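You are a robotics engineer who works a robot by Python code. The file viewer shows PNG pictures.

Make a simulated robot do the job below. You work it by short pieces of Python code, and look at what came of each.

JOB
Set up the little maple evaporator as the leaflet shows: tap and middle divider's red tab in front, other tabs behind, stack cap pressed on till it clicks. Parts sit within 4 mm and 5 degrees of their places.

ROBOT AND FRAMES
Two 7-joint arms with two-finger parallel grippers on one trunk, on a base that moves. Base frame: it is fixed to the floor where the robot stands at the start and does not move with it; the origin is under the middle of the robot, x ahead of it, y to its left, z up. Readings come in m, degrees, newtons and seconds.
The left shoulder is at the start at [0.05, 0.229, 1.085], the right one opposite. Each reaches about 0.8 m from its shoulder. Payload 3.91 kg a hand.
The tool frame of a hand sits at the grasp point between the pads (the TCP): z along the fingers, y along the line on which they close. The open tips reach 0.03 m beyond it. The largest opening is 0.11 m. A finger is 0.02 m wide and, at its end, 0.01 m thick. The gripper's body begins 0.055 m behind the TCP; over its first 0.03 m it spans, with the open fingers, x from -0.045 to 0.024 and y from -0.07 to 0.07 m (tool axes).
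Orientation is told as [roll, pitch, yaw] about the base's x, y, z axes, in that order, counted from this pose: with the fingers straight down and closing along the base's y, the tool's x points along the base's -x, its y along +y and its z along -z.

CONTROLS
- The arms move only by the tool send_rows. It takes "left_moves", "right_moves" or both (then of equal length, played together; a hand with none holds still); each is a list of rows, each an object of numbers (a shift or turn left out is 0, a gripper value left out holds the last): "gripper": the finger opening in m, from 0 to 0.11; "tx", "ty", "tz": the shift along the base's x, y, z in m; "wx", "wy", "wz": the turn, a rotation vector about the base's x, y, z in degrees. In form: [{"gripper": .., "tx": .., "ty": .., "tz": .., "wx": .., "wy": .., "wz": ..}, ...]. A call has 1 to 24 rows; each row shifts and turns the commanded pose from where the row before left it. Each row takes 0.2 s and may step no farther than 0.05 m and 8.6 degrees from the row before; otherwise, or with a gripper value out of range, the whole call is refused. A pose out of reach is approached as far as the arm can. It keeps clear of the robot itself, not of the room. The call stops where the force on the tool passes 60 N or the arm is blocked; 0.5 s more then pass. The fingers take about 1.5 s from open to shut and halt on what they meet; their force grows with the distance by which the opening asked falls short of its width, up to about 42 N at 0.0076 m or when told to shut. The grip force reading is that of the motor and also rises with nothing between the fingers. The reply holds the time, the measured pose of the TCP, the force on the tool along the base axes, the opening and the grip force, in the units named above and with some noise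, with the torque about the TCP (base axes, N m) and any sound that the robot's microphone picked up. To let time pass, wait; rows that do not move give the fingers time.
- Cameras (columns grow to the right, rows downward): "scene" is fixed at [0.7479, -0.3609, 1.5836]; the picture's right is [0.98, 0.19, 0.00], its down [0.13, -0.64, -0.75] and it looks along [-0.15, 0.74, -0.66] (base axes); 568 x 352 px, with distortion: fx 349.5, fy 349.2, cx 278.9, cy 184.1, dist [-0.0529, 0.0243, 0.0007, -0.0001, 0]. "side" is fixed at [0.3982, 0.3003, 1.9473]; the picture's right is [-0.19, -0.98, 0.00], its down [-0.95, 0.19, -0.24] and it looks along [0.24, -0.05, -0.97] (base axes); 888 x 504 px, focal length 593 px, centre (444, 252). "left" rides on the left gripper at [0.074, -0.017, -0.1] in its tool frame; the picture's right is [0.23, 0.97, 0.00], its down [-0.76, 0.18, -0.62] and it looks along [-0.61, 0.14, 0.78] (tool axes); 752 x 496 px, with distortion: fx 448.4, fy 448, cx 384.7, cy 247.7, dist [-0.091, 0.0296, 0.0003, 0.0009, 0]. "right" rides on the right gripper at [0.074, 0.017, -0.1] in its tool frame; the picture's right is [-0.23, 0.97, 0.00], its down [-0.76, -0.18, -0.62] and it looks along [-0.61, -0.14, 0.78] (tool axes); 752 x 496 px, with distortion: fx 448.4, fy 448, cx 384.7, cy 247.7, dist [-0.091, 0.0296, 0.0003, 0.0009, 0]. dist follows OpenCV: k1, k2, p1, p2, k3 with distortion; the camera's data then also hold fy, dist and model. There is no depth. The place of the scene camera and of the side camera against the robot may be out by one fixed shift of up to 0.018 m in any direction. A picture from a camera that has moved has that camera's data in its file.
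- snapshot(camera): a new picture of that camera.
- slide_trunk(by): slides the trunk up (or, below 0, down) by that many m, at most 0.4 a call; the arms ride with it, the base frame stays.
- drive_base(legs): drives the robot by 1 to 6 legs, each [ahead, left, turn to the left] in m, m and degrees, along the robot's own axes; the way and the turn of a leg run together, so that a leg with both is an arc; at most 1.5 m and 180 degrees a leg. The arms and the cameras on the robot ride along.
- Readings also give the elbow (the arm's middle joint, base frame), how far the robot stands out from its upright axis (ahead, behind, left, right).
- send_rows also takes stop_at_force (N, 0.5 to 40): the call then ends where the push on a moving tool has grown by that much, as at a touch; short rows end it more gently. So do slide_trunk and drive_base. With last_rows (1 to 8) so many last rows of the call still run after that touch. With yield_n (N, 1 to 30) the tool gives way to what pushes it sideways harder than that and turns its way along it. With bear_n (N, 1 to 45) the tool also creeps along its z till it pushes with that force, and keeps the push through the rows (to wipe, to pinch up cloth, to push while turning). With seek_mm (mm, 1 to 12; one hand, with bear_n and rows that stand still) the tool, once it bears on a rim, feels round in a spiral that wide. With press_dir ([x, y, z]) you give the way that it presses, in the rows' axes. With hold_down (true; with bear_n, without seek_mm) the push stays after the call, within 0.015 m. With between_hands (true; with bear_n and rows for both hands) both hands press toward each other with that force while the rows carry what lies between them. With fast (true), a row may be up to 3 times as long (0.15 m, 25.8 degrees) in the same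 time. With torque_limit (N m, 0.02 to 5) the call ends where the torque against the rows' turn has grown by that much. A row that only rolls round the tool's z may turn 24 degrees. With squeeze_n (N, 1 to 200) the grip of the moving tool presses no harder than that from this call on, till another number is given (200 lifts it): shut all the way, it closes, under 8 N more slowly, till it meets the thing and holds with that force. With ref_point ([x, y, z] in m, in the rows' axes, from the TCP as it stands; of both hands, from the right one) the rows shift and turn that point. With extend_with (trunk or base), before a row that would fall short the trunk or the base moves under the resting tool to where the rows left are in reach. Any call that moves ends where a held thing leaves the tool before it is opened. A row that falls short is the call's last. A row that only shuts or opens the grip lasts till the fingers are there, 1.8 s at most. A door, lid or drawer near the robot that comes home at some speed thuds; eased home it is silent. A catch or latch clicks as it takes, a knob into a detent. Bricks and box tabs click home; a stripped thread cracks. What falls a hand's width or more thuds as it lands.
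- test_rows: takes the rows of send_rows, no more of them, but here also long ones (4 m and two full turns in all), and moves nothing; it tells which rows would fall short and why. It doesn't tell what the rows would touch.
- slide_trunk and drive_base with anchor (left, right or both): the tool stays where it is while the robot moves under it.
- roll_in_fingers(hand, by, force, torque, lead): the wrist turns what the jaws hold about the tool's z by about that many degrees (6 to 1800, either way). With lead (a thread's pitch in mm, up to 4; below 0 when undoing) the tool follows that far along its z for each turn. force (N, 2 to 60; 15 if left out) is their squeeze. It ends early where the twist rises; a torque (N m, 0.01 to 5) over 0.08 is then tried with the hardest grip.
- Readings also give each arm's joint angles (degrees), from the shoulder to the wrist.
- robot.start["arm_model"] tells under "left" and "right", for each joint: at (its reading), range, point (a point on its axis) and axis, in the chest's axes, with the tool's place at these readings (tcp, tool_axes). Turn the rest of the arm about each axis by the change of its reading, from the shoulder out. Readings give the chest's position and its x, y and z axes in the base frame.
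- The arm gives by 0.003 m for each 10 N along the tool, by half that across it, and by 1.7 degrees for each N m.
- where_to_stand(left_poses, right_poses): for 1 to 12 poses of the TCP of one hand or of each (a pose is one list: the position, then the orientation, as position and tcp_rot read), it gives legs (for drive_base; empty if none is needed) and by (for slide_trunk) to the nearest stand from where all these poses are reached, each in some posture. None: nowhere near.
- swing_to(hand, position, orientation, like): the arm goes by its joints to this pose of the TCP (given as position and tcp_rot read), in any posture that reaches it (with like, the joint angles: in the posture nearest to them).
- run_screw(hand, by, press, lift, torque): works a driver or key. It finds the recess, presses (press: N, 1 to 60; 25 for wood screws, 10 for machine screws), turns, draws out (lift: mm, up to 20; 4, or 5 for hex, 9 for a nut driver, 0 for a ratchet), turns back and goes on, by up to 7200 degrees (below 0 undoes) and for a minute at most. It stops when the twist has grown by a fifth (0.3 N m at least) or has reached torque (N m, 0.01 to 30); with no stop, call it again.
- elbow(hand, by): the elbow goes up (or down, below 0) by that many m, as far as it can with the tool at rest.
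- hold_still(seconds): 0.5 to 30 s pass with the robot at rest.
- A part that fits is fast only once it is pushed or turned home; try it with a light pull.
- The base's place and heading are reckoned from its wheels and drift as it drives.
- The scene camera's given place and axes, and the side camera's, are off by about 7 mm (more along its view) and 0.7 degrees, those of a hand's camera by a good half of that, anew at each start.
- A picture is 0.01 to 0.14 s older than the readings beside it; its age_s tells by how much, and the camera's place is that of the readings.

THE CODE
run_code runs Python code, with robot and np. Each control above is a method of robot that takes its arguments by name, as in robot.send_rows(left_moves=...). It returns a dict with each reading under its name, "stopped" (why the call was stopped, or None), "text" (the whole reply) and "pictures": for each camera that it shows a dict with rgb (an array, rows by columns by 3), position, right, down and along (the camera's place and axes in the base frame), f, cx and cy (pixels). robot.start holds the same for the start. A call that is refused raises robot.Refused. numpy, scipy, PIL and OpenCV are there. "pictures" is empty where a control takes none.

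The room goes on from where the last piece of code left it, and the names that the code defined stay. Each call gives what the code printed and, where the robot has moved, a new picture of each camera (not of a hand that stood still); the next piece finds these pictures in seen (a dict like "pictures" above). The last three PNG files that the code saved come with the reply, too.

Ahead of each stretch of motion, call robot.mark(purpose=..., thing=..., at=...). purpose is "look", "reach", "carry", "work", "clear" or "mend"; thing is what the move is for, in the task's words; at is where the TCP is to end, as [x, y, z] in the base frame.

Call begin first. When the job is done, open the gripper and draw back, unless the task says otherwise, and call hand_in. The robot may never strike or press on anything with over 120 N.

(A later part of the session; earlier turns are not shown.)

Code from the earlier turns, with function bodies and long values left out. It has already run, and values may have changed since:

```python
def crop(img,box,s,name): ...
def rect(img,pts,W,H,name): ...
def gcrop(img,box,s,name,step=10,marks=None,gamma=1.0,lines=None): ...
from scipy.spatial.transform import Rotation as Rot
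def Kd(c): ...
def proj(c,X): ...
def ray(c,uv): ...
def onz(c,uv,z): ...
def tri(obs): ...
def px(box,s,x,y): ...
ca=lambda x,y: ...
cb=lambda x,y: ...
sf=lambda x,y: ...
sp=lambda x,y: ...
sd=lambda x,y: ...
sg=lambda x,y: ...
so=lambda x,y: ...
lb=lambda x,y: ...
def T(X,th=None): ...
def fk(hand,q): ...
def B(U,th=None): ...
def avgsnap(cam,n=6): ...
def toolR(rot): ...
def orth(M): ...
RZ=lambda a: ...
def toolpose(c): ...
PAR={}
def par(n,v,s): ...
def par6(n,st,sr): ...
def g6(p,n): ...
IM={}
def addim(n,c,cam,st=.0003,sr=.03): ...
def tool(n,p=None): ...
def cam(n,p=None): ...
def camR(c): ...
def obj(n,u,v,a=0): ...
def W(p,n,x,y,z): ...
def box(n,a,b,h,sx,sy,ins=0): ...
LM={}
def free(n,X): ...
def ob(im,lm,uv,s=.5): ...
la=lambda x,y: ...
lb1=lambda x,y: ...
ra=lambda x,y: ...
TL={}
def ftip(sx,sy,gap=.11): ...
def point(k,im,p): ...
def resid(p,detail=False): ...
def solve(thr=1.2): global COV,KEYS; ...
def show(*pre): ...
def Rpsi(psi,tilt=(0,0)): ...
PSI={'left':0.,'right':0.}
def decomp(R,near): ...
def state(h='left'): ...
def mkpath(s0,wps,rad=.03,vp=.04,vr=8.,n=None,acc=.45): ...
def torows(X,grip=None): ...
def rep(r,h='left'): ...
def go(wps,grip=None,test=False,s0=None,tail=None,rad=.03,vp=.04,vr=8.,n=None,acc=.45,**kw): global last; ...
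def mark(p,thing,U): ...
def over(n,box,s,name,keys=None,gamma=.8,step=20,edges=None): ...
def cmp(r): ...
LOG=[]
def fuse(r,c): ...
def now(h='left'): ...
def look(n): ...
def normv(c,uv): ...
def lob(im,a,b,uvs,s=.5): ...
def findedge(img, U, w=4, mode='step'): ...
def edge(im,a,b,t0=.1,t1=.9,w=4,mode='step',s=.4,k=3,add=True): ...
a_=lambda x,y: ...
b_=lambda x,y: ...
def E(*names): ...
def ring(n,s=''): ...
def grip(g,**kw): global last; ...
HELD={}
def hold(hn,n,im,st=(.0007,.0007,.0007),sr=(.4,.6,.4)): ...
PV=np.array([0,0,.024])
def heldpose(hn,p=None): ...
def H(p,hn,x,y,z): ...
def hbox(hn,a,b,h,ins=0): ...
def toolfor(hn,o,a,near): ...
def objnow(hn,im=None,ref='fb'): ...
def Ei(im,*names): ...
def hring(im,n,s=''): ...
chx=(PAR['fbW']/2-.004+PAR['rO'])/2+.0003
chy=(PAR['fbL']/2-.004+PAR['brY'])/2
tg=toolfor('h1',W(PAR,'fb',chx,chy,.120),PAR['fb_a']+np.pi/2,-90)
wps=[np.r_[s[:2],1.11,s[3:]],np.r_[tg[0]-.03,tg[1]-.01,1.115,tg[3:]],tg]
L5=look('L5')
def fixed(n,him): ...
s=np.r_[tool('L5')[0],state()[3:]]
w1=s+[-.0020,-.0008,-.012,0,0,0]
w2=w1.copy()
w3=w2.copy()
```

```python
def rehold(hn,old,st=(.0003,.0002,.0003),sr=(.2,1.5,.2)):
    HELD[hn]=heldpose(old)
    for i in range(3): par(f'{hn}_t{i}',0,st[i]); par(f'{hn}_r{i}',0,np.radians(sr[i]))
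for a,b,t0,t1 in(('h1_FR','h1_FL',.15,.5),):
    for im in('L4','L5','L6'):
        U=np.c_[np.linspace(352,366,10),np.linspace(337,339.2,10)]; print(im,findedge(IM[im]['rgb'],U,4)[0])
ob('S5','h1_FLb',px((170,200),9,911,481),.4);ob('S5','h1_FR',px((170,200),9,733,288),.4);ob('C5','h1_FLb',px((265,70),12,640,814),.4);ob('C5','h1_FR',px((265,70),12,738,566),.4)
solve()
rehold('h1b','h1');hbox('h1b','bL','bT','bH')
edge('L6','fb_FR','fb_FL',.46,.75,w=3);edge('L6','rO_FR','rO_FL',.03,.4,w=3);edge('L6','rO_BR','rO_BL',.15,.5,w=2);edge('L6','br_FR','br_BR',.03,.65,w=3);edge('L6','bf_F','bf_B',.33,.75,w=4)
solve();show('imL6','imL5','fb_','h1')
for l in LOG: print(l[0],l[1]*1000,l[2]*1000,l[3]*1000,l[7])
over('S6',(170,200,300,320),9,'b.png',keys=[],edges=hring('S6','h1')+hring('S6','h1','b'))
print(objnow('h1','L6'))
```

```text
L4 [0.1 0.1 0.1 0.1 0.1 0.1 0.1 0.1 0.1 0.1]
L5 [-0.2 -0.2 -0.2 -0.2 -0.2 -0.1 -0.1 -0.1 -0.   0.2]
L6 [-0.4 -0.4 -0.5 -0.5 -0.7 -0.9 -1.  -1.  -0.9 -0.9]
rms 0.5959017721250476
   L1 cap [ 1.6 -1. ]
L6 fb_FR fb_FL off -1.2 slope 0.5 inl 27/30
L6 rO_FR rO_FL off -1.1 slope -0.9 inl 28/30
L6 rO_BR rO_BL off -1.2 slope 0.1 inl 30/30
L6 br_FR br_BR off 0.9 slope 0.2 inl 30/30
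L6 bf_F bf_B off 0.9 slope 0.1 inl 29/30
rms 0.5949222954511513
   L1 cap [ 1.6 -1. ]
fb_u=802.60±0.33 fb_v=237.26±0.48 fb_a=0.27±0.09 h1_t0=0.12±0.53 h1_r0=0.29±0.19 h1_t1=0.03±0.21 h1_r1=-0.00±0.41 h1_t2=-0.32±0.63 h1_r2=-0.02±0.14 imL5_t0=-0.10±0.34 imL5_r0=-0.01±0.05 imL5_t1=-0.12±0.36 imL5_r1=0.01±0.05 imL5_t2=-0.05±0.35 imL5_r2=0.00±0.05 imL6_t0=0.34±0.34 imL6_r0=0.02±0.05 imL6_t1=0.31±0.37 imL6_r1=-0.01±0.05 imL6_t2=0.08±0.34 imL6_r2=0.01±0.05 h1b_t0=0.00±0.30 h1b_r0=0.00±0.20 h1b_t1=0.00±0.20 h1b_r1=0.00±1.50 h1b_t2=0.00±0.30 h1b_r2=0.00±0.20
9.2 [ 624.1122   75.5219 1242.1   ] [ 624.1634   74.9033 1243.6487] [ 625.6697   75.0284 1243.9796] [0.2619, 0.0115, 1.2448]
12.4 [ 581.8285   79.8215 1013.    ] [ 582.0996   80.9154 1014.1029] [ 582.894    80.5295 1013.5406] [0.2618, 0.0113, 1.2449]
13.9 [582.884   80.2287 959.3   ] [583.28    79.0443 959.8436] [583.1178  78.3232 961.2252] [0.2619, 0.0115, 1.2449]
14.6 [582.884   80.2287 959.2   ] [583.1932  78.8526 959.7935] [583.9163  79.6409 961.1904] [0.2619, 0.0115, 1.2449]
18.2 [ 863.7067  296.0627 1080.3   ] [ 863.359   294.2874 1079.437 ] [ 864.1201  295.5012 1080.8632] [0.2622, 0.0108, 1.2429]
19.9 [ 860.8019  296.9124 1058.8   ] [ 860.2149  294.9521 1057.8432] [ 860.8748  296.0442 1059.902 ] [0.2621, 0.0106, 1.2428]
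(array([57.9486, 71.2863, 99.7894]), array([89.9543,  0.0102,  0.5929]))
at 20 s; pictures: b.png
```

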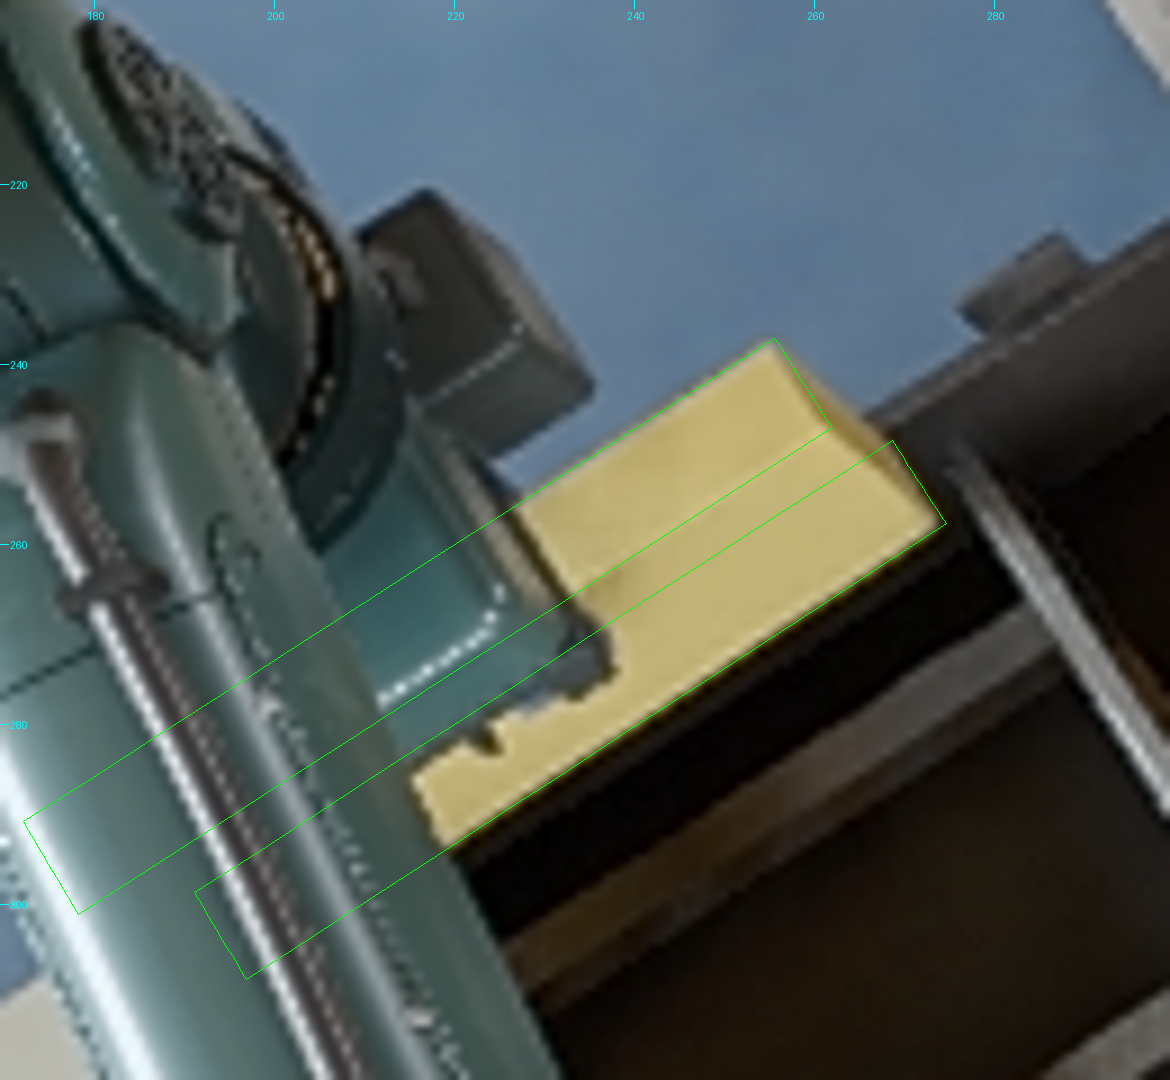

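```python
s=state()
w1=s+[.0008,-.003,.0015,0,0,0]; w2=w1.copy(); w2[2]=1.041
go([w1,w2],s0=s,rad=.0005,vp=.005,stop_at_force=3)
def fbedges(im,e1=(.46,.7)):
    edge(im,'fb_FR','fb_FL',*e1,w=3);edge(im,'rO_FR','rO_FL',.03,.4,w=3);edge(im,'br_FR','br_BR',.03,.6,w=4);edge(im,'bf_F','bf_B',.33,.7,w=4)
L7=look('L7');fixed('7','L7');fbedges('L7');solve();print(objnow('h1','L7'))
over('L7',(0,0,752,420),2,'a.png',keys=[],gamma=.6,edges=ring('fb')+ring('fi')+ring('br')+ring('rO')+hring('L7','h1')+hring('L7','h1','b'))
```

```text
t 21.7 pose [ 861.8  292.3 1040.9] [-89.51   0.1   -0.06] F [ 0.   0.3 -3.6] M [-0.08  0.   -0.02] gap 0.0195 42.3 q [85.6, 40.6, -82.0, 44.6, 83.9, -91.2, -83.1] elb [0.5631 0.3049 1.2275] stop None
   | left joints allow a turn about the tool's z of: [90.0, -250.0]
   | stops so far: 1
L7 fb_FR fb_FL off 1.3 slope 0.6 inl 25/30
L7 rO_FR rO_FL off 0.8 slope -0.1 inl 28/30
L7 br_FR br_BR off -1.4 slope 0.1 inl 30/30
L7 bf_F bf_B off -1.0 slope 0.2 inl 30/30
rms 0.5880659339712127
   L1 cap [ 1.6 -1. ]
(array([58.6664, 66.7996, 82.2253]), array([90.0055, -0.0496,  0.538 ]))
at 22 s; pictures: scene, left, side, a.png
```

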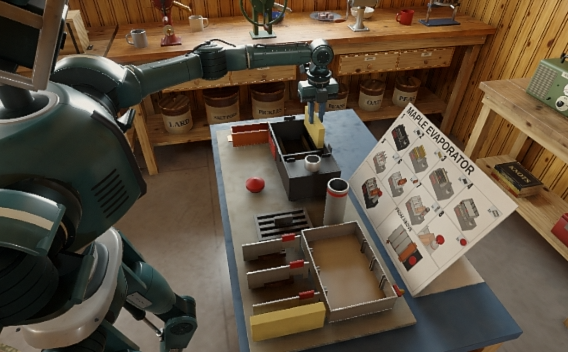

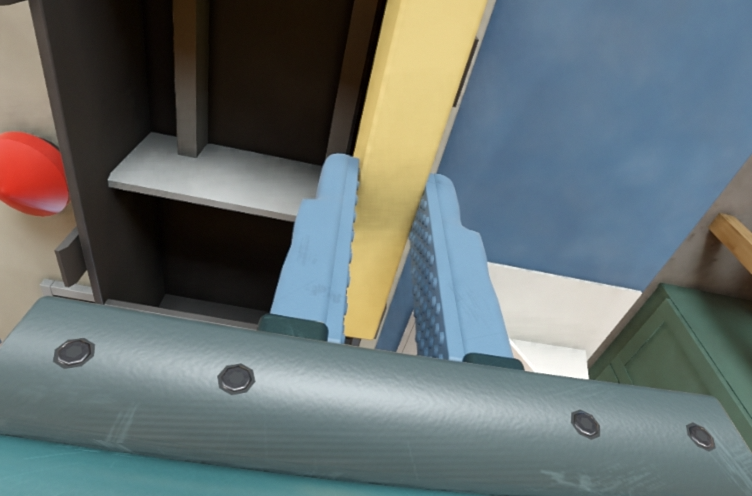

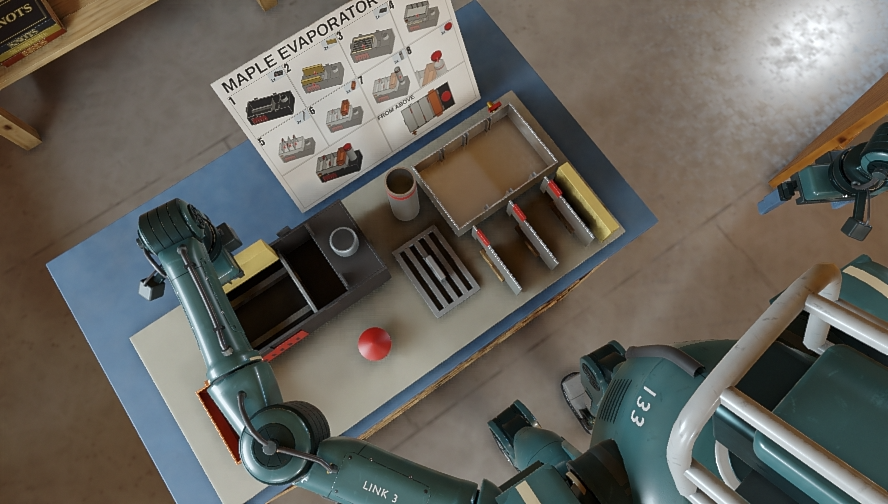

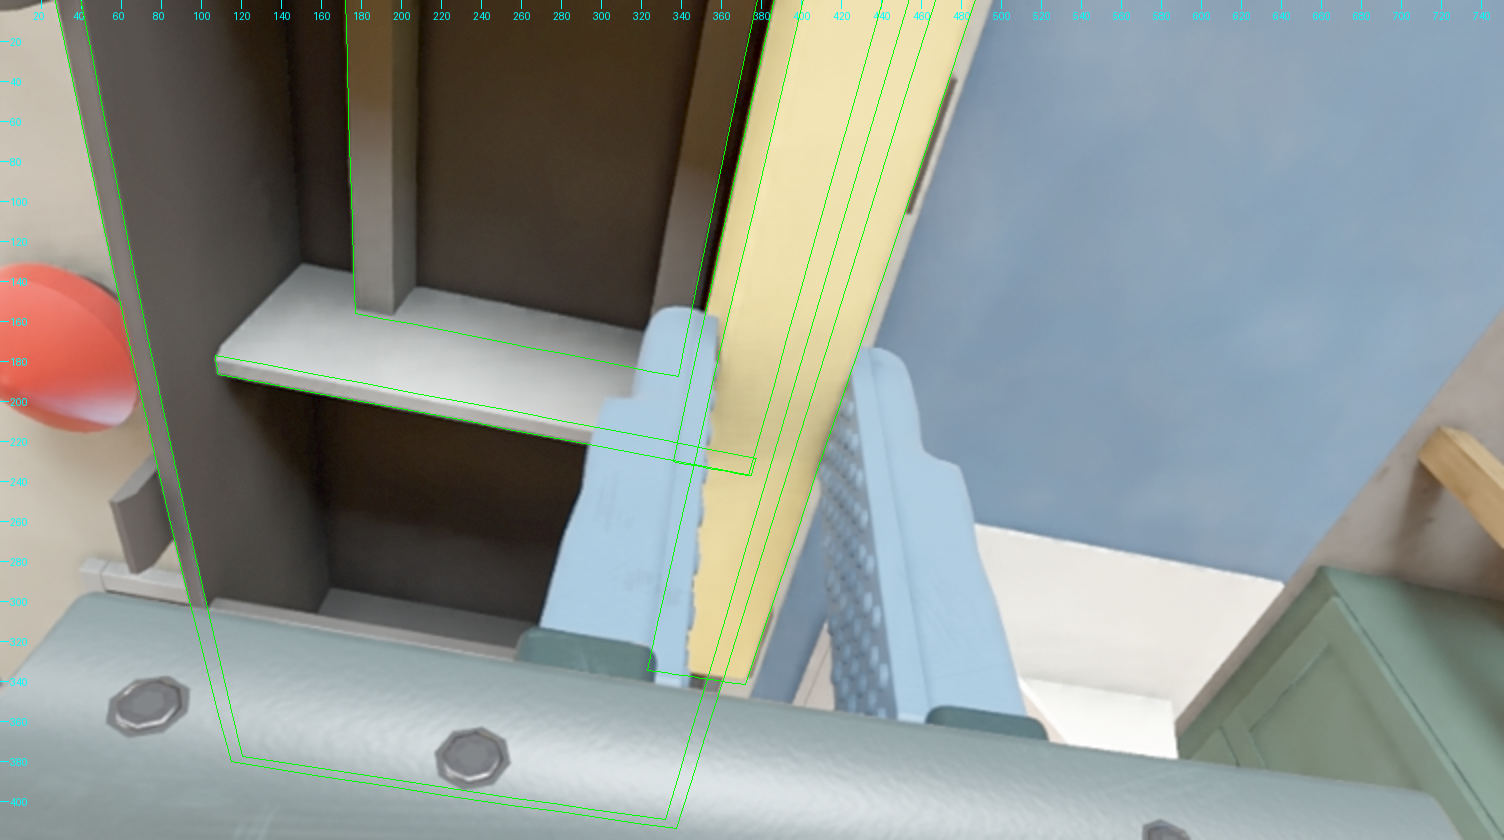

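```python
s=state()
w1=s+[.0005,.0019,-.003,0,0,0]; w2=w1.copy(); w2[2]=1.0025; w2[0]+=.0005
go([w1,w2],s0=s,rad=.0005,vp=.005,stop_at_force=3)
L8=look('L8');print(objnow('h1','L8'))
over('L8',(0,0,752,420),2,'a.png',keys=[],gamma=.6,edges=ring('fb')+ring('fi')+ring('br')+ring('rO')+hring('L8','h1')+hring('L8','h1','b'))
```

```text
t 24.1 pose [ 862.7  293.5 1010.4] [-89.62   0.09   0.01] F [-0.5  0.2 -3.4] M [-0.04  0.03 -0.07] gap 0.0195 42.2 q [82.3, 39.9, -81.5, 43.2, 83.2, -88.2, -84.0] elb [0.5608 0.3023 1.2119] stop stopped in row 9 (left hand): the force on the tool changed by as much as was asked; the commanded pose now lies on the row's line, as far along as the tool got
   | left joints allow a turn about the tool's z of: [80.0, -250.0]
   | stops so far: 1
   | stopped in row 9 (left hand): the force on the tool changed by as much as was asked; the commanded pose now lies on the row's line, as far along as the tool got
(array([59.6497, 68.3019, 51.3126]), array([89.8796, -0.0547,  0.6071]))
at 24 s; pictures: scene, left, side, a.png
```

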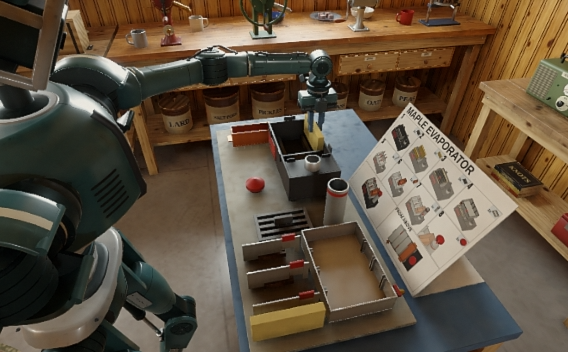

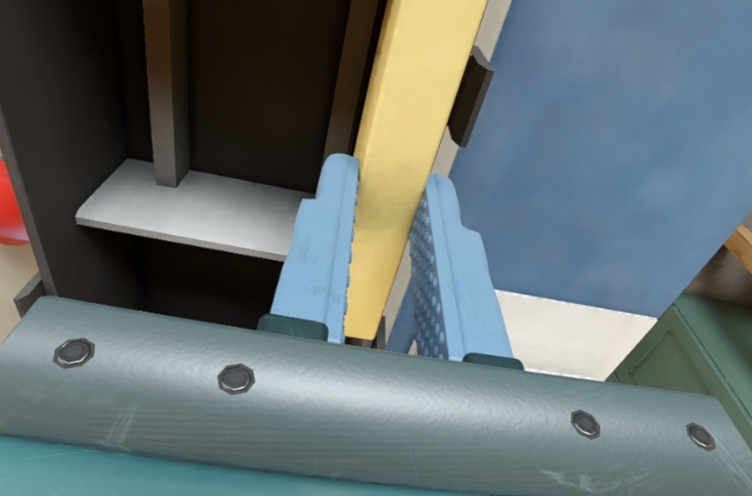

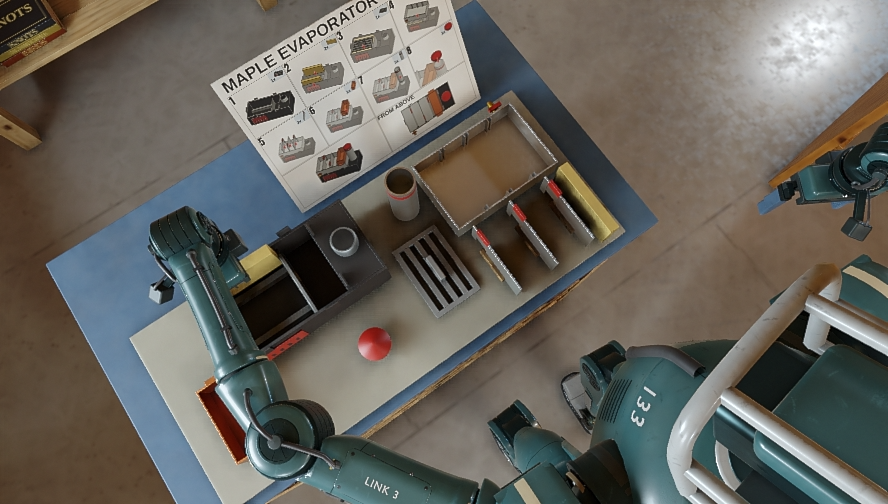

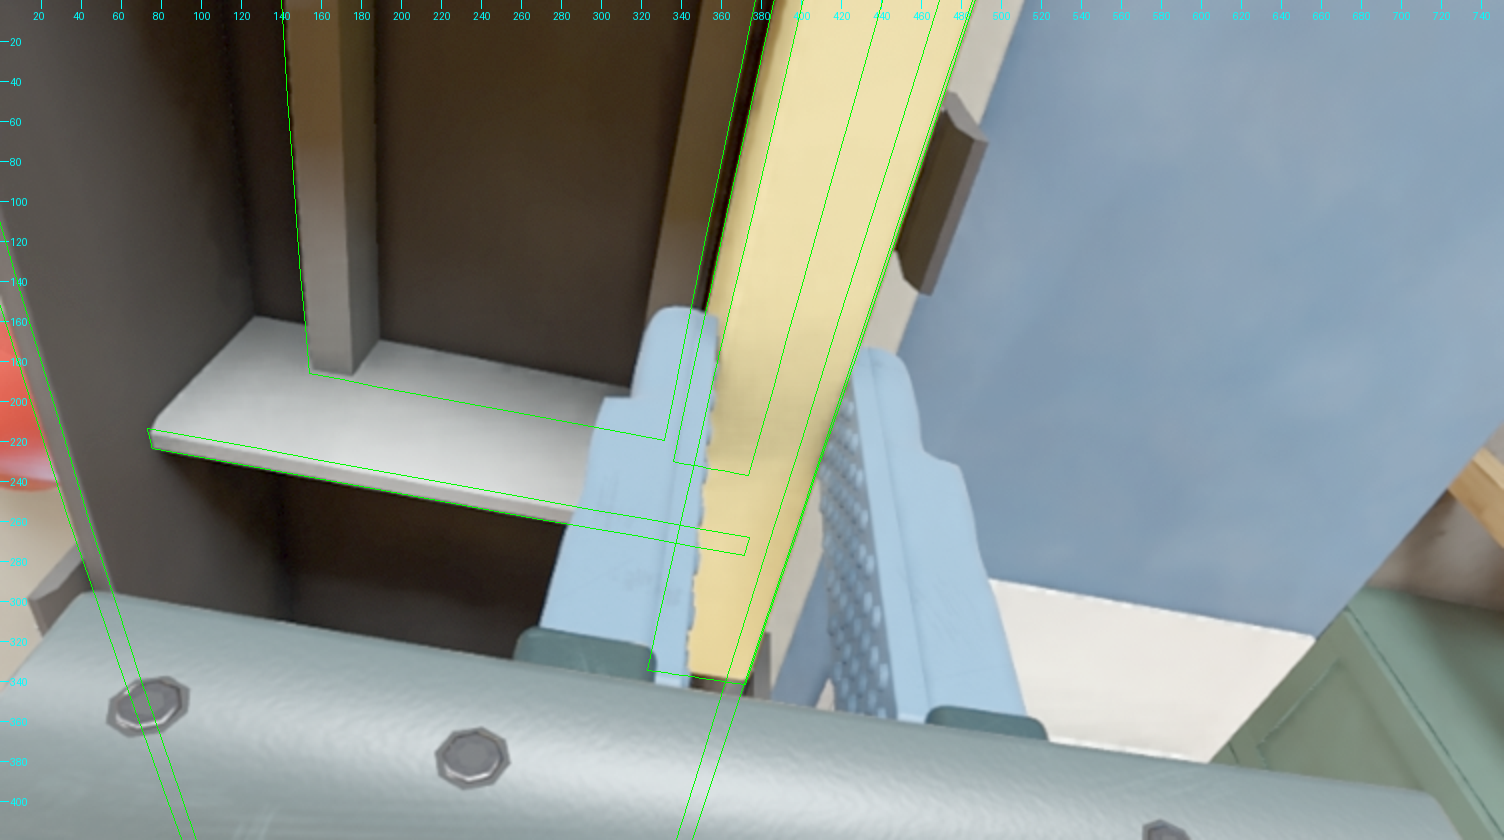

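```python
edge('L8','rO_FR','rO_FL',.03,.4,w=3);edge('L8','br_FR','br_BR',.03,.55,w=4);edge('L8','bf_F','bf_B',.33,.7,w=4);edge('L8','fb_FR','fb_FL',.5,.62,w=3);solve();print(objnow('h1','L8'))
s=state()
w=s+[-.0003,.0003,0,0.1,0,0]; w[2]=1.002
go([w],s0=s,vp=.004,stop_at_force=6)
L9=look('L9');print(objnow('h1','L9'))
```

```text
L8 rO_FR rO_FL off 1.4 slope 0.5 inl 29/30
L8 br_FR br_BR off -0.2 slope 0.1 inl 30/30
L8 bf_F bf_B off 0.1 slope 0.1 inl 30/30
L8 fb_FR fb_FL off 1.6 slope 0.5 inl 25/25
rms 0.582164101757097
   L1 cap [ 1.6 -1. ]
(array([59.1242, 68.4354, 51.4884]), array([89.9011, -0.0386,  0.6173]))
t 25.4 pose [ 862.7  293.3 1002. ] [-89.62  -0.01  -0.11] F [-1.4  0.3 -2.5] M [-0.13  0.03 -0.07] gap 0.0195 41.5 q [81.4, 39.7, -81.3, 42.8, 83.1, -87.2, -84.2] elb [0.5634 0.3025 1.2087] stop None
   | left joints allow a turn about the tool's z of: [80.0, -250.0]
   | stops so far: 1
(array([59.6874, 67.9581, 42.9945]), array([89.8946, -0.1526,  0.4756]))
at 25 s; pictures: scene, left, side
```

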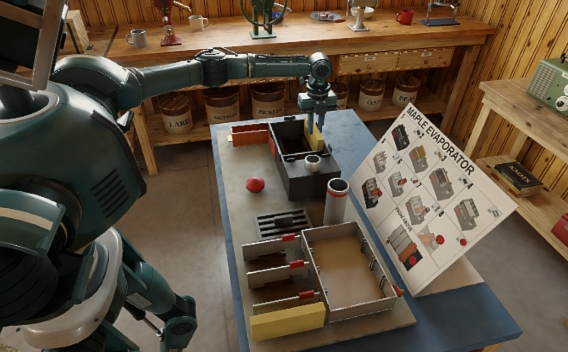

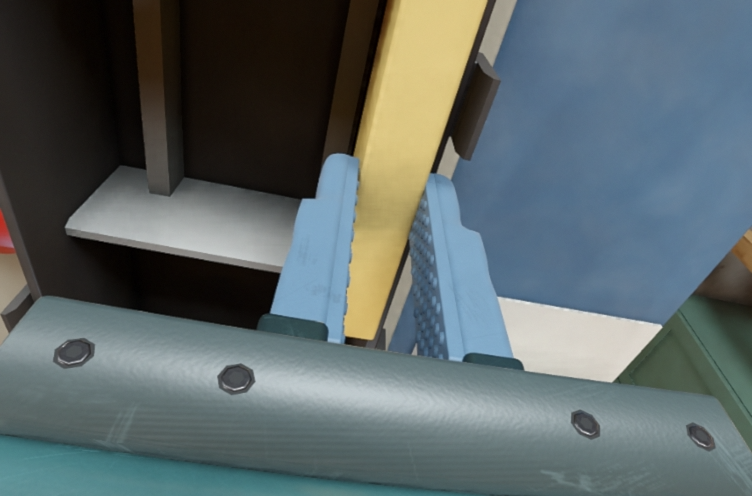

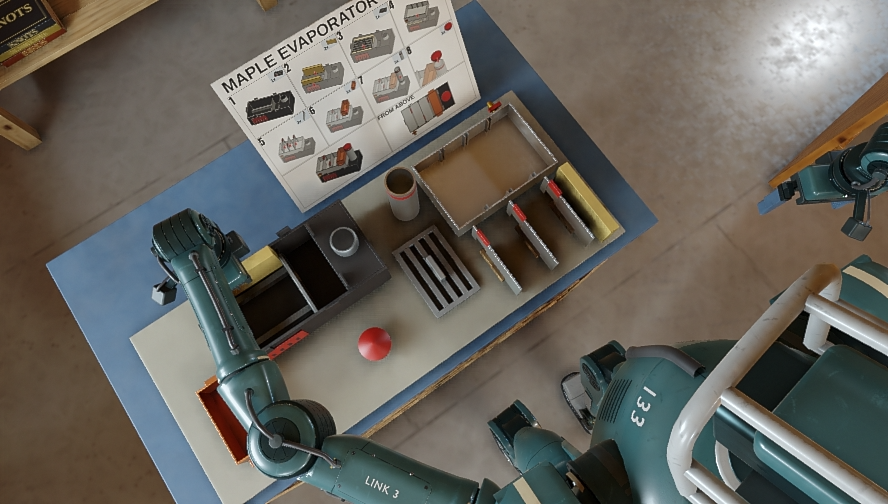

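```python
mark('clear','first firebrick',state())
grip(.027)
L10=look('L10');fixed('10','L10')
def placed(n,x,y,a,zf,dims,ins=0):
    par(n+'_x',x,.002);par(n+'_y',y,.002);par(n+'_a',np.radians(a),np.radians(1))
    def Wp(p,x,y,z):
        c,s=np.cos(p[n+'_a']),np.sin(p[n+'_a']); return W(p,'fb',p[n+'_x']+c*x-s*y,p[n+'_y']+s*x+c*y,zf(p)+z)
    a_,b_,h_=dims
    for nm,sx,sy in(('FR',-1,-1),('FL',-1,1),('BR',1,-1),('BL',1,1)):
        LM[f'{n}_{nm}']=lambda p,sx=sx,sy=sy:Wp(p,sx*(p[a_]/2-ins),sy*(p[b_]/2-ins),p[h_])
        LM[f'{n}_{nm}b']=lambda p,sx=sx,sy=sy:Wp(p,sx*p[a_]/2,sy*p[b_]/2,0)
    return Wp
placed('pb1',.0595,.069,0,lambda p:p['fbF'],('bT','bL','bH'))
over('L10',(0,0,752,420),2,'a.png',keys=[],gamma=.6,edges=ring('pb1')+ring('pb1','b')+E('fi_BR','fi_BL'))
over('C10',(265,85,345,175),10,'b.png',keys=[],edges=ring('pb1')+ring('pb1','b'))
```

```text
t 26.0 pose [ 863.   293.3 1002.4] [-89.62  -0.04  -0.15] F [ 0.2 -0.2 -0.1] M [-0.01  0.01  0.01] gap 0.027 0.1 q [81.4, 39.7, -81.2, 42.7, 83.1, -87.2, -84.3] elb [0.5634 0.3025 1.2087] stop None
   | left_mean force: [-0.45, 0.04, -1.19]
   | right_mean force: [-0.39, 0.21, 0.17]
   | left joints allow a turn about the tool's z of: [80.0, -250.0]
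   | stops so far: 1
at 26 s; pictures: scene, left, side, a.png, b.png
```

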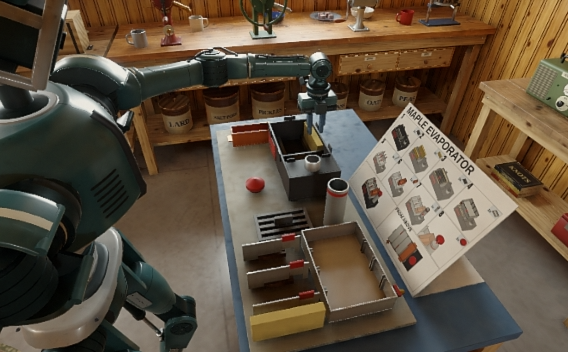

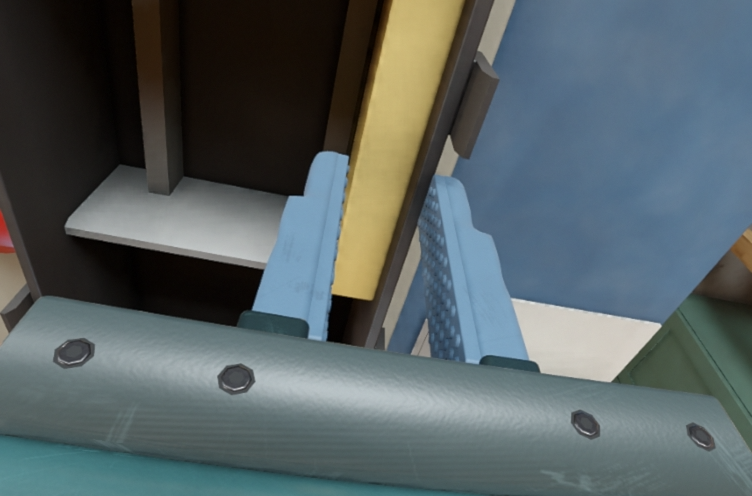

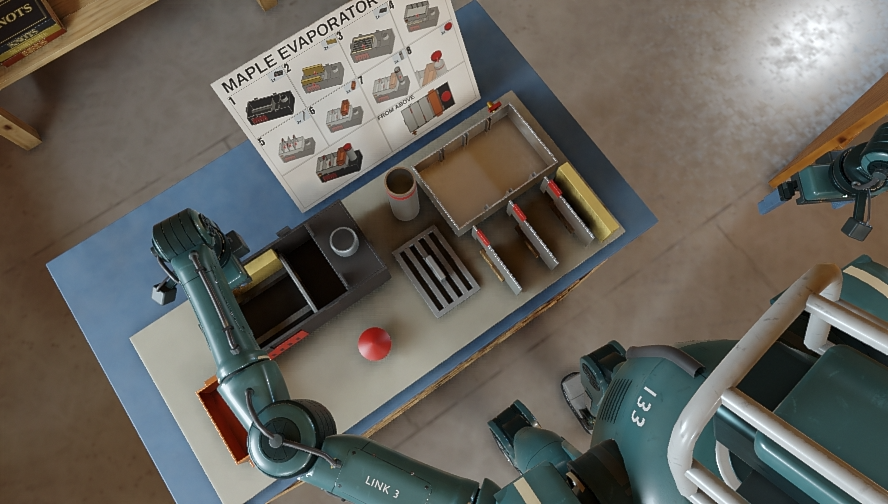

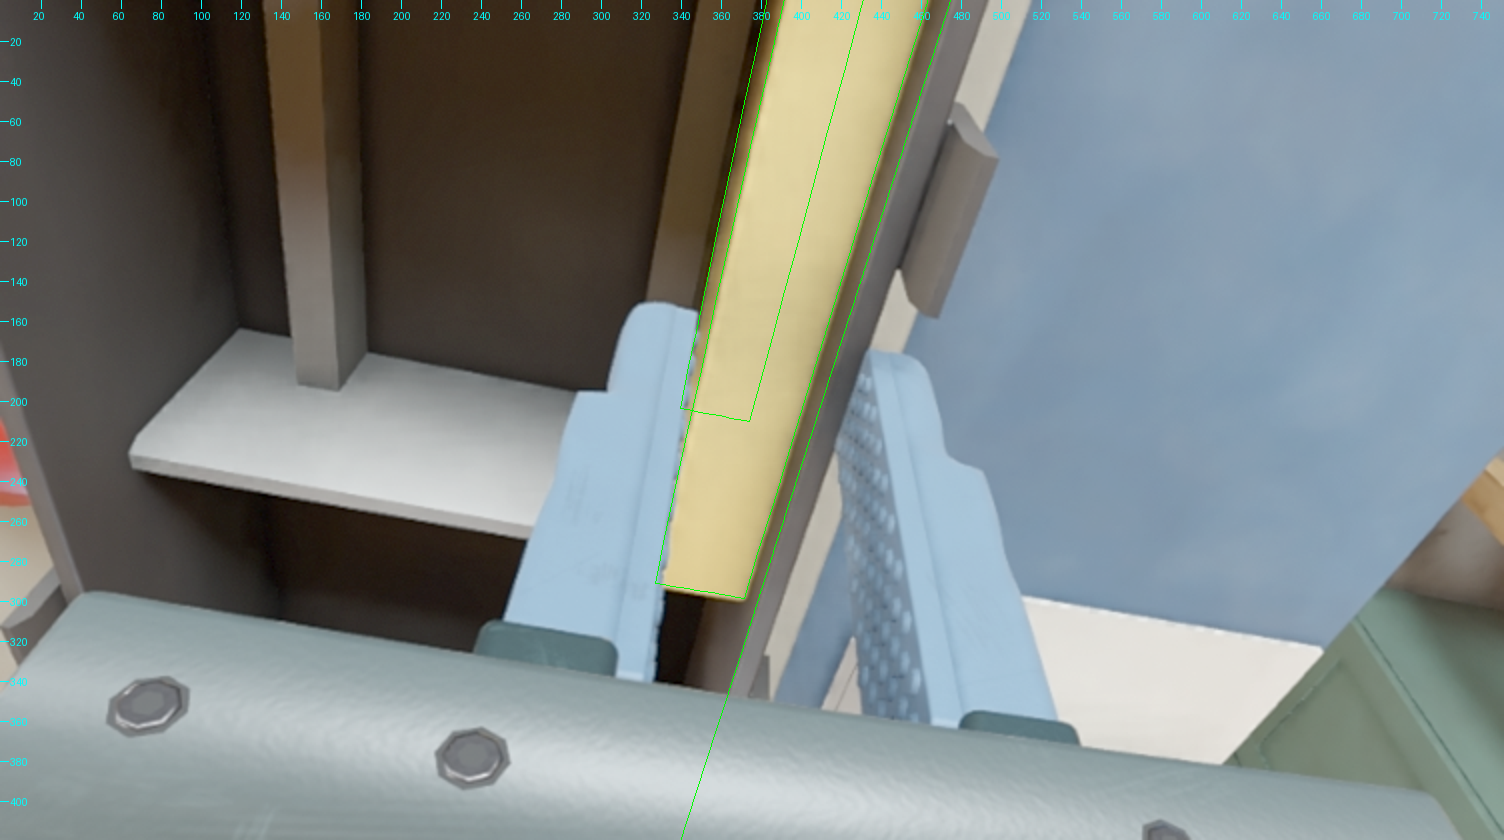

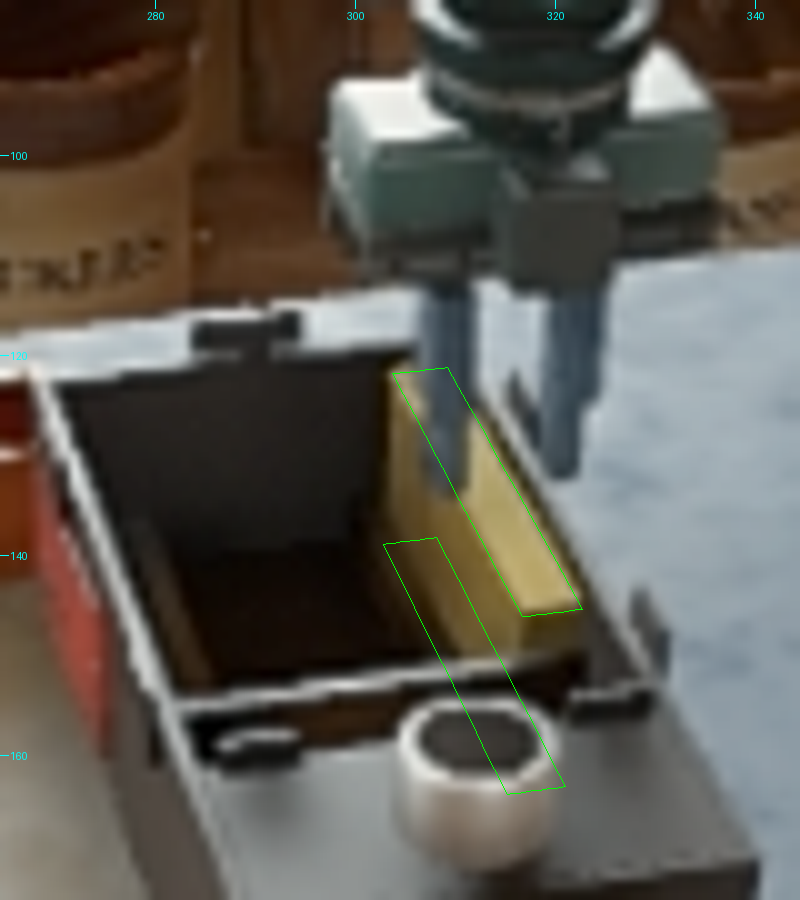

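```python
edge('L10','rO_FR','rO_FL',.03,.4,w=3);edge('L10','br_FR','br_BR',.03,.55,w=4);edge('L10','bf_F','bf_B',.33,.65,w=4);edge('L10','fb_BR','fb_BL',.7,.75,w=3,k=2);edge('L10','fb_BR','fb_BL',.52,.6,w=3,k=2)
edge('L10','pb1_BR','pb1_BL',.05,.75);edge('L10','pb1_FR','pb1_FL',.45,.75,w=2);edge('L10','pb1_FR','pb1_BR',.3,.85,k=2)
solve();show('pb1','fb','b2')
g2=W(PAR,'b2',-0.006,0,PAR['bH']);psi2=np.degrees(PAR['b2_a'])
s=state()
wps=[np.r_[s[0]-.01,s[1],1.10,s[3]],[g2[0]+.02,g2[1]+.05,1.09,psi2],[g2[0],g2[1],g2[2]+.06,psi2]]
go(wps,test=True,rad=.06)
mark('reach','second firebrick',g2+[0,0,.019])
go(wps,rad=.06,grip={3:.036},vp=.046)
L11=look('L11')
def dv(d): return E(d+'_F',d+'_B',d+'_Bb',d+'_Fb',d+'_F')
over('L11',(0,0,752,420),2,'a.png',keys=[],gamma=.7,edges=ring('b2')+ring('b2','b')+ring('pan')+dv('d3')+dv('d2'))
```

```text
L10 rO_FR rO_FL off 1.3 slope 0.3 inl 30/30
L10 br_FR br_BR off 0.1 slope 0.1 inl 30/30
L10 bf_F bf_B off 0.2 slope -0.0 inl 29/30
L10 fb_BR fb_BL off 0.8 slope 1.2 inl 30/30
L10 fb_BR fb_BL off 0.9 slope 0.1 inl 30/30
L10 pb1_BR pb1_BL off 0.8 slope 0.4 inl 30/30
L10 pb1_FR pb1_FL off 0.9 slope 0.0 inl 30/30
L10 pb1_FR pb1_BR off 1.7 slope -0.1 inl 30/30
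rms 0.5780164329460209
   L1 cap [ 1.6 -1. ]
fb_u=802.78±0.25 fb_v=237.25±0.47 fb_a=0.25±0.08 b2_u=638.60±0.71 b2_v=-280.93±0.80 b2_a=0.28±0.18 fbW=149.46±0.25 fbL=299.15±0.41 fbH=100.34±0.61 fbB=15.51±0.68 fbT=4.49±0.20 fbF=20.30±0.77 pb1_x=59.39±0.15 pb1_y=68.22±0.65 pb1_a=-0.00±0.12
21 rows; every row is in reach
t 30.1 pose [ 634.3 -280.2 1001. ] [0.5  0.05 0.05] F [-0.2  0.3  0.6] M [-0.   -0.01  0.01] gap 0.036 0.1 q [79.8, -15.0, -88.1, 67.7, 79.2, -90.5, 85.7] elb [0.5907 0.0175 1.1927] stop None
   | left joints allow a turn about the tool's z of: [250.0, -90.0]
   | stops so far: 1
at 30 s; pictures: scene, left, side, a.png
```

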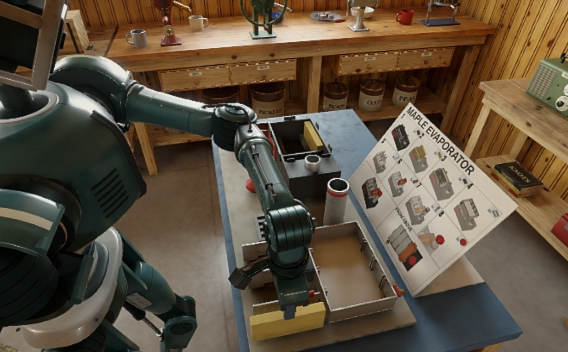

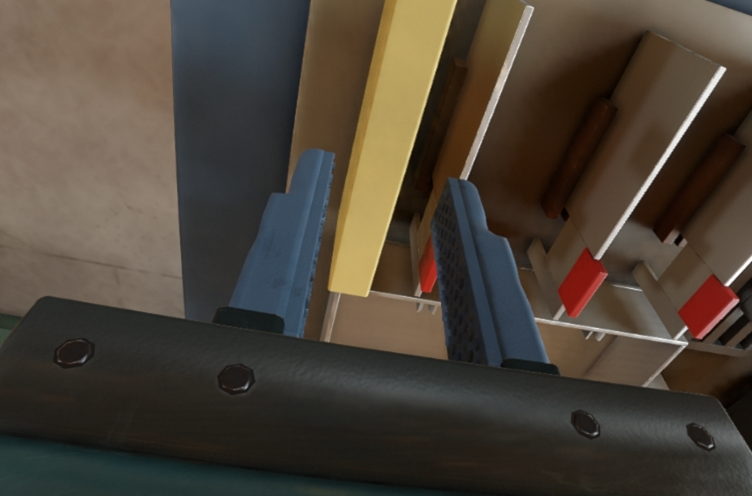

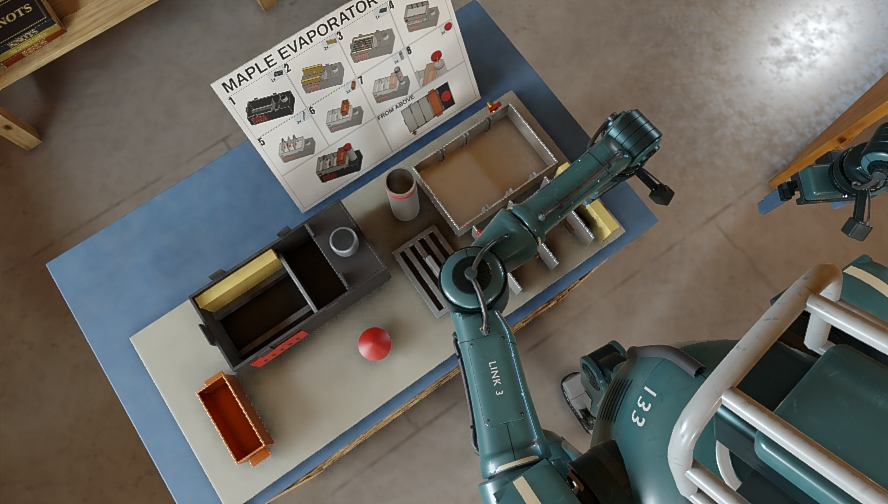

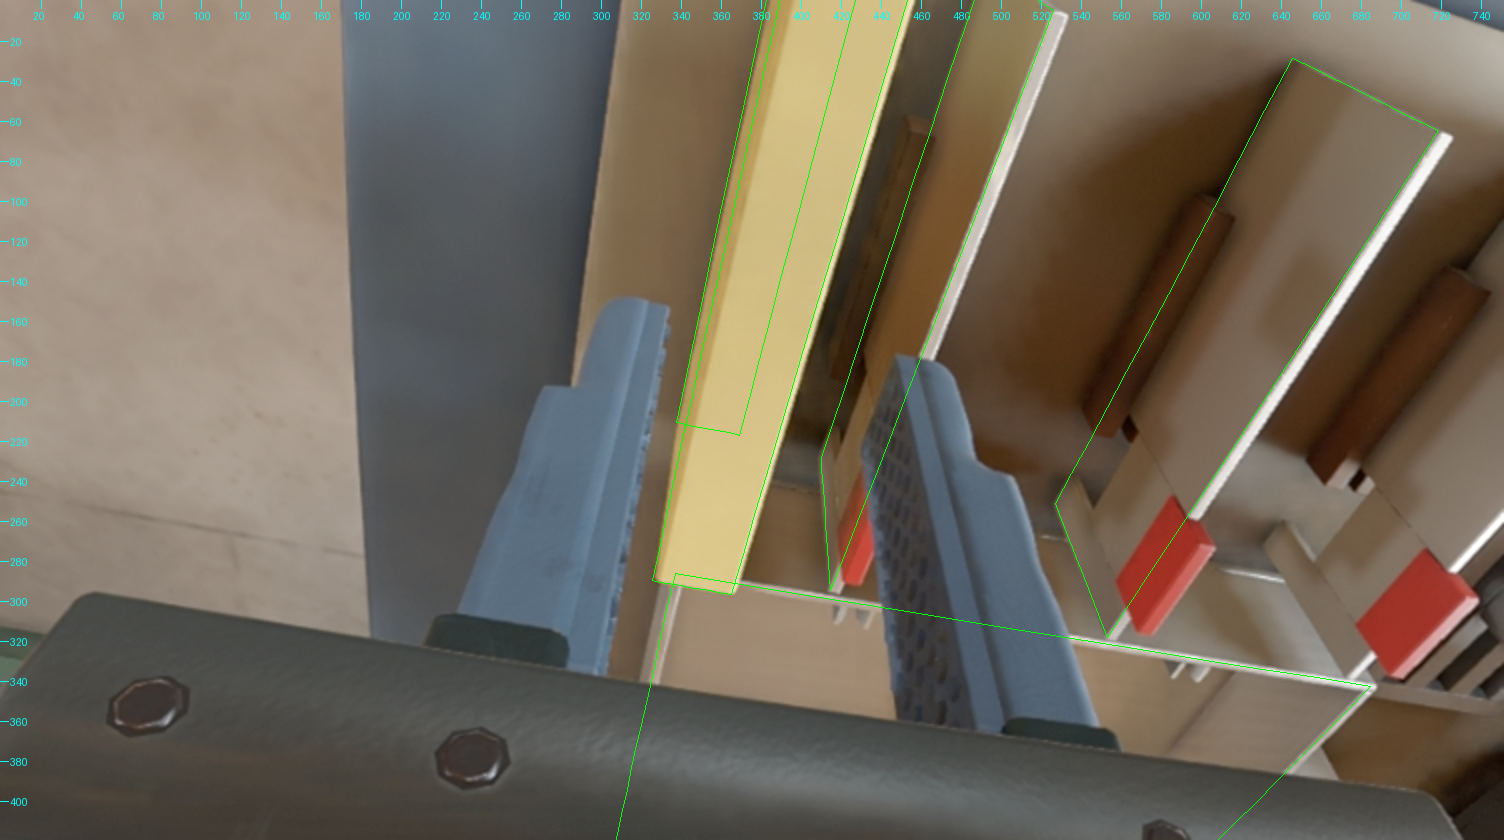

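```python
fixed('11','L11')
edge('L11','b2_FL','b2_BL',.2,.97,w=5);edge('L11','b2_FRb','b2_BRb',.2,.95,w=4);edge('L11','b2_BR','b2_BL',.3,.9,k=2)
edge('L11','d3_F','d3_B',.03,.48,w=5,mode='ridge',s=.8);edge('L11','d2_F','d2_B',.03,.68,w=6,mode='ridge',s=.8);edge('L11','pan_FR','pan_FL',.6,.97,mode='ridge');edge('L11','pan_FR','pan_FL',.1,.2,mode='ridge',k=2)
ob('L11','d2_F',(1446/2-.5,135/2-.5),.8);ob('L11','d3_F',(1061/2-.5,12/2-.5),.8);ob('L11','pan_FL',(1372/2-.5,687/2-.5),.8)
solve();show('left','b2','d2','d3','pan','imL11','z0')
g2=W(PAR,'b2',-0.006,0,PAR['bH']);psi2=np.degrees(PAR['b2_a'])
def sof(im):
    t,R=tool(im); psi,tl=decomp(R,PSI['left']); return np.r_[t,psi,tl]
go([[g2[0],g2[1],g2[2]+.0195,psi2]],s0=sof('L11'),vp=.025);print(g2)
L12=look('L12');edge('L12','b2_FL','b2_BL',.3,.9,w=6);edge('L12','b2_FRb','b2_BRb',.3,.9,w=5);solve()
t,R=tool('L12');off=R.T@(W(PAR,'b2',0,0,0)-t);print(off)
if abs(off[1])<.002:
    grip(0);L13=look('L13');over('L13',(200,0,600,380),3,'a.png',keys=[],edges=ring('b2')+ring('b2','b')+dv('d3'))
```

```text
L11 b2_FL b2_BL off -2.6 slope 1.5 inl 30/30
L11 b2_FRb b2_BRb off -1.3 slope 0.8 inl 29/29
L11 b2_BR b2_BL off -0.1 slope 0.0 inl 30/30
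L11 d3_F d3_B off -0.6 slope 0.3 inl 23/30
L11 d2_F d2_B off -5.1 slope 1.8 inl 25/30
L11 pan_FR pan_FL off 0.1 slope 0.7 inl 30/30
L11 pan_FR pan_FL off -0.6 slope -0.3 inl 30/30
rms 0.6170610945926822
   L1 cap [ 1.7 -1. ]
   L11 d3_F [-1.9 -0.5]
left_t0=1.95±0.43 left_r0=0.15±0.05 left_t1=0.02±0.20 left_r1=0.04±0.07 left_t2=1.89±0.73 left_r2=0.01±0.06 z0=871.00±0.85 pan_u=800.74±0.46 pan_v=-170.76±0.41 pan_a=0.48±0.09 d2_u=644.21±0.43 d2_v=-163.32±0.43 d2_a=0.33±0.21 d3_u=644.41±0.47 d3_v=-244.08±0.42 d3_a=0.39±0.19 b2_u=638.12±0.52 b2_v=-280.29±0.43 b2_a=0.18±0.10 panW=148.68±0.44 panL=225.91±0.46 panH=49.12±0.58 imL11_t0=0.07±0.41 imL11_r0=0.00±0.04 imL11_t1=-0.16±0.43 imL11_r1=-0.01±0.05 imL11_t2=-0.28±0.34 imL11_r2=0.03±0.04
t 31.2 pose [ 630.5 -280.8  959.6] [-0.02  0.02  0.05] F [-0.8  0.5 -0.5] M [-0.01  0.01 -0.01] gap 0.036 0.2 q [75.5, -15.5, -91.1, 66.1, 76.1, -87.0, 84.7] elb [0.5855 0.0173 1.1696] stop None
   | left joints allow a turn about the tool's z of: [250.0, -90.0]
   | stops so far: 1
[ 0.6321 -0.2803  0.9406]
L12 b2_FL b2_BL off -1.7 slope 0.4 inl 27/27
L12 b2_FRb b2_BRb off -1.0 slope 0.2 inl 30/30
rms 0.6141141739313036
   L1 cap [ 1.7 -0.9]
   L11 d3_F [-1.9 -0.5]
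[-0.0076  0.0009  0.0883]
t 32.0 pose [ 630.8 -280.8  959.8] [ 0.03 -0.01  0.02] F [-0.2  0.6 -0.1] M [-0.01 -0.02  0.02] gap 0.0193 42.2 q [75.5, -15.5, -91.0, 66.0, 76.1, -87.0, 84.7] elb [0.5855 0.0173 1.1696] stop None
   | left_mean force: [0.25, 0.07, -0.02]
   | right_mean force: [-0.2, 0.3, -0.06]
   | left joints allow a turn about the tool's z of: [250.0, -90.0]
   | stops so far: 1
at 32 s; pictures: scene, left, side, a.png
```

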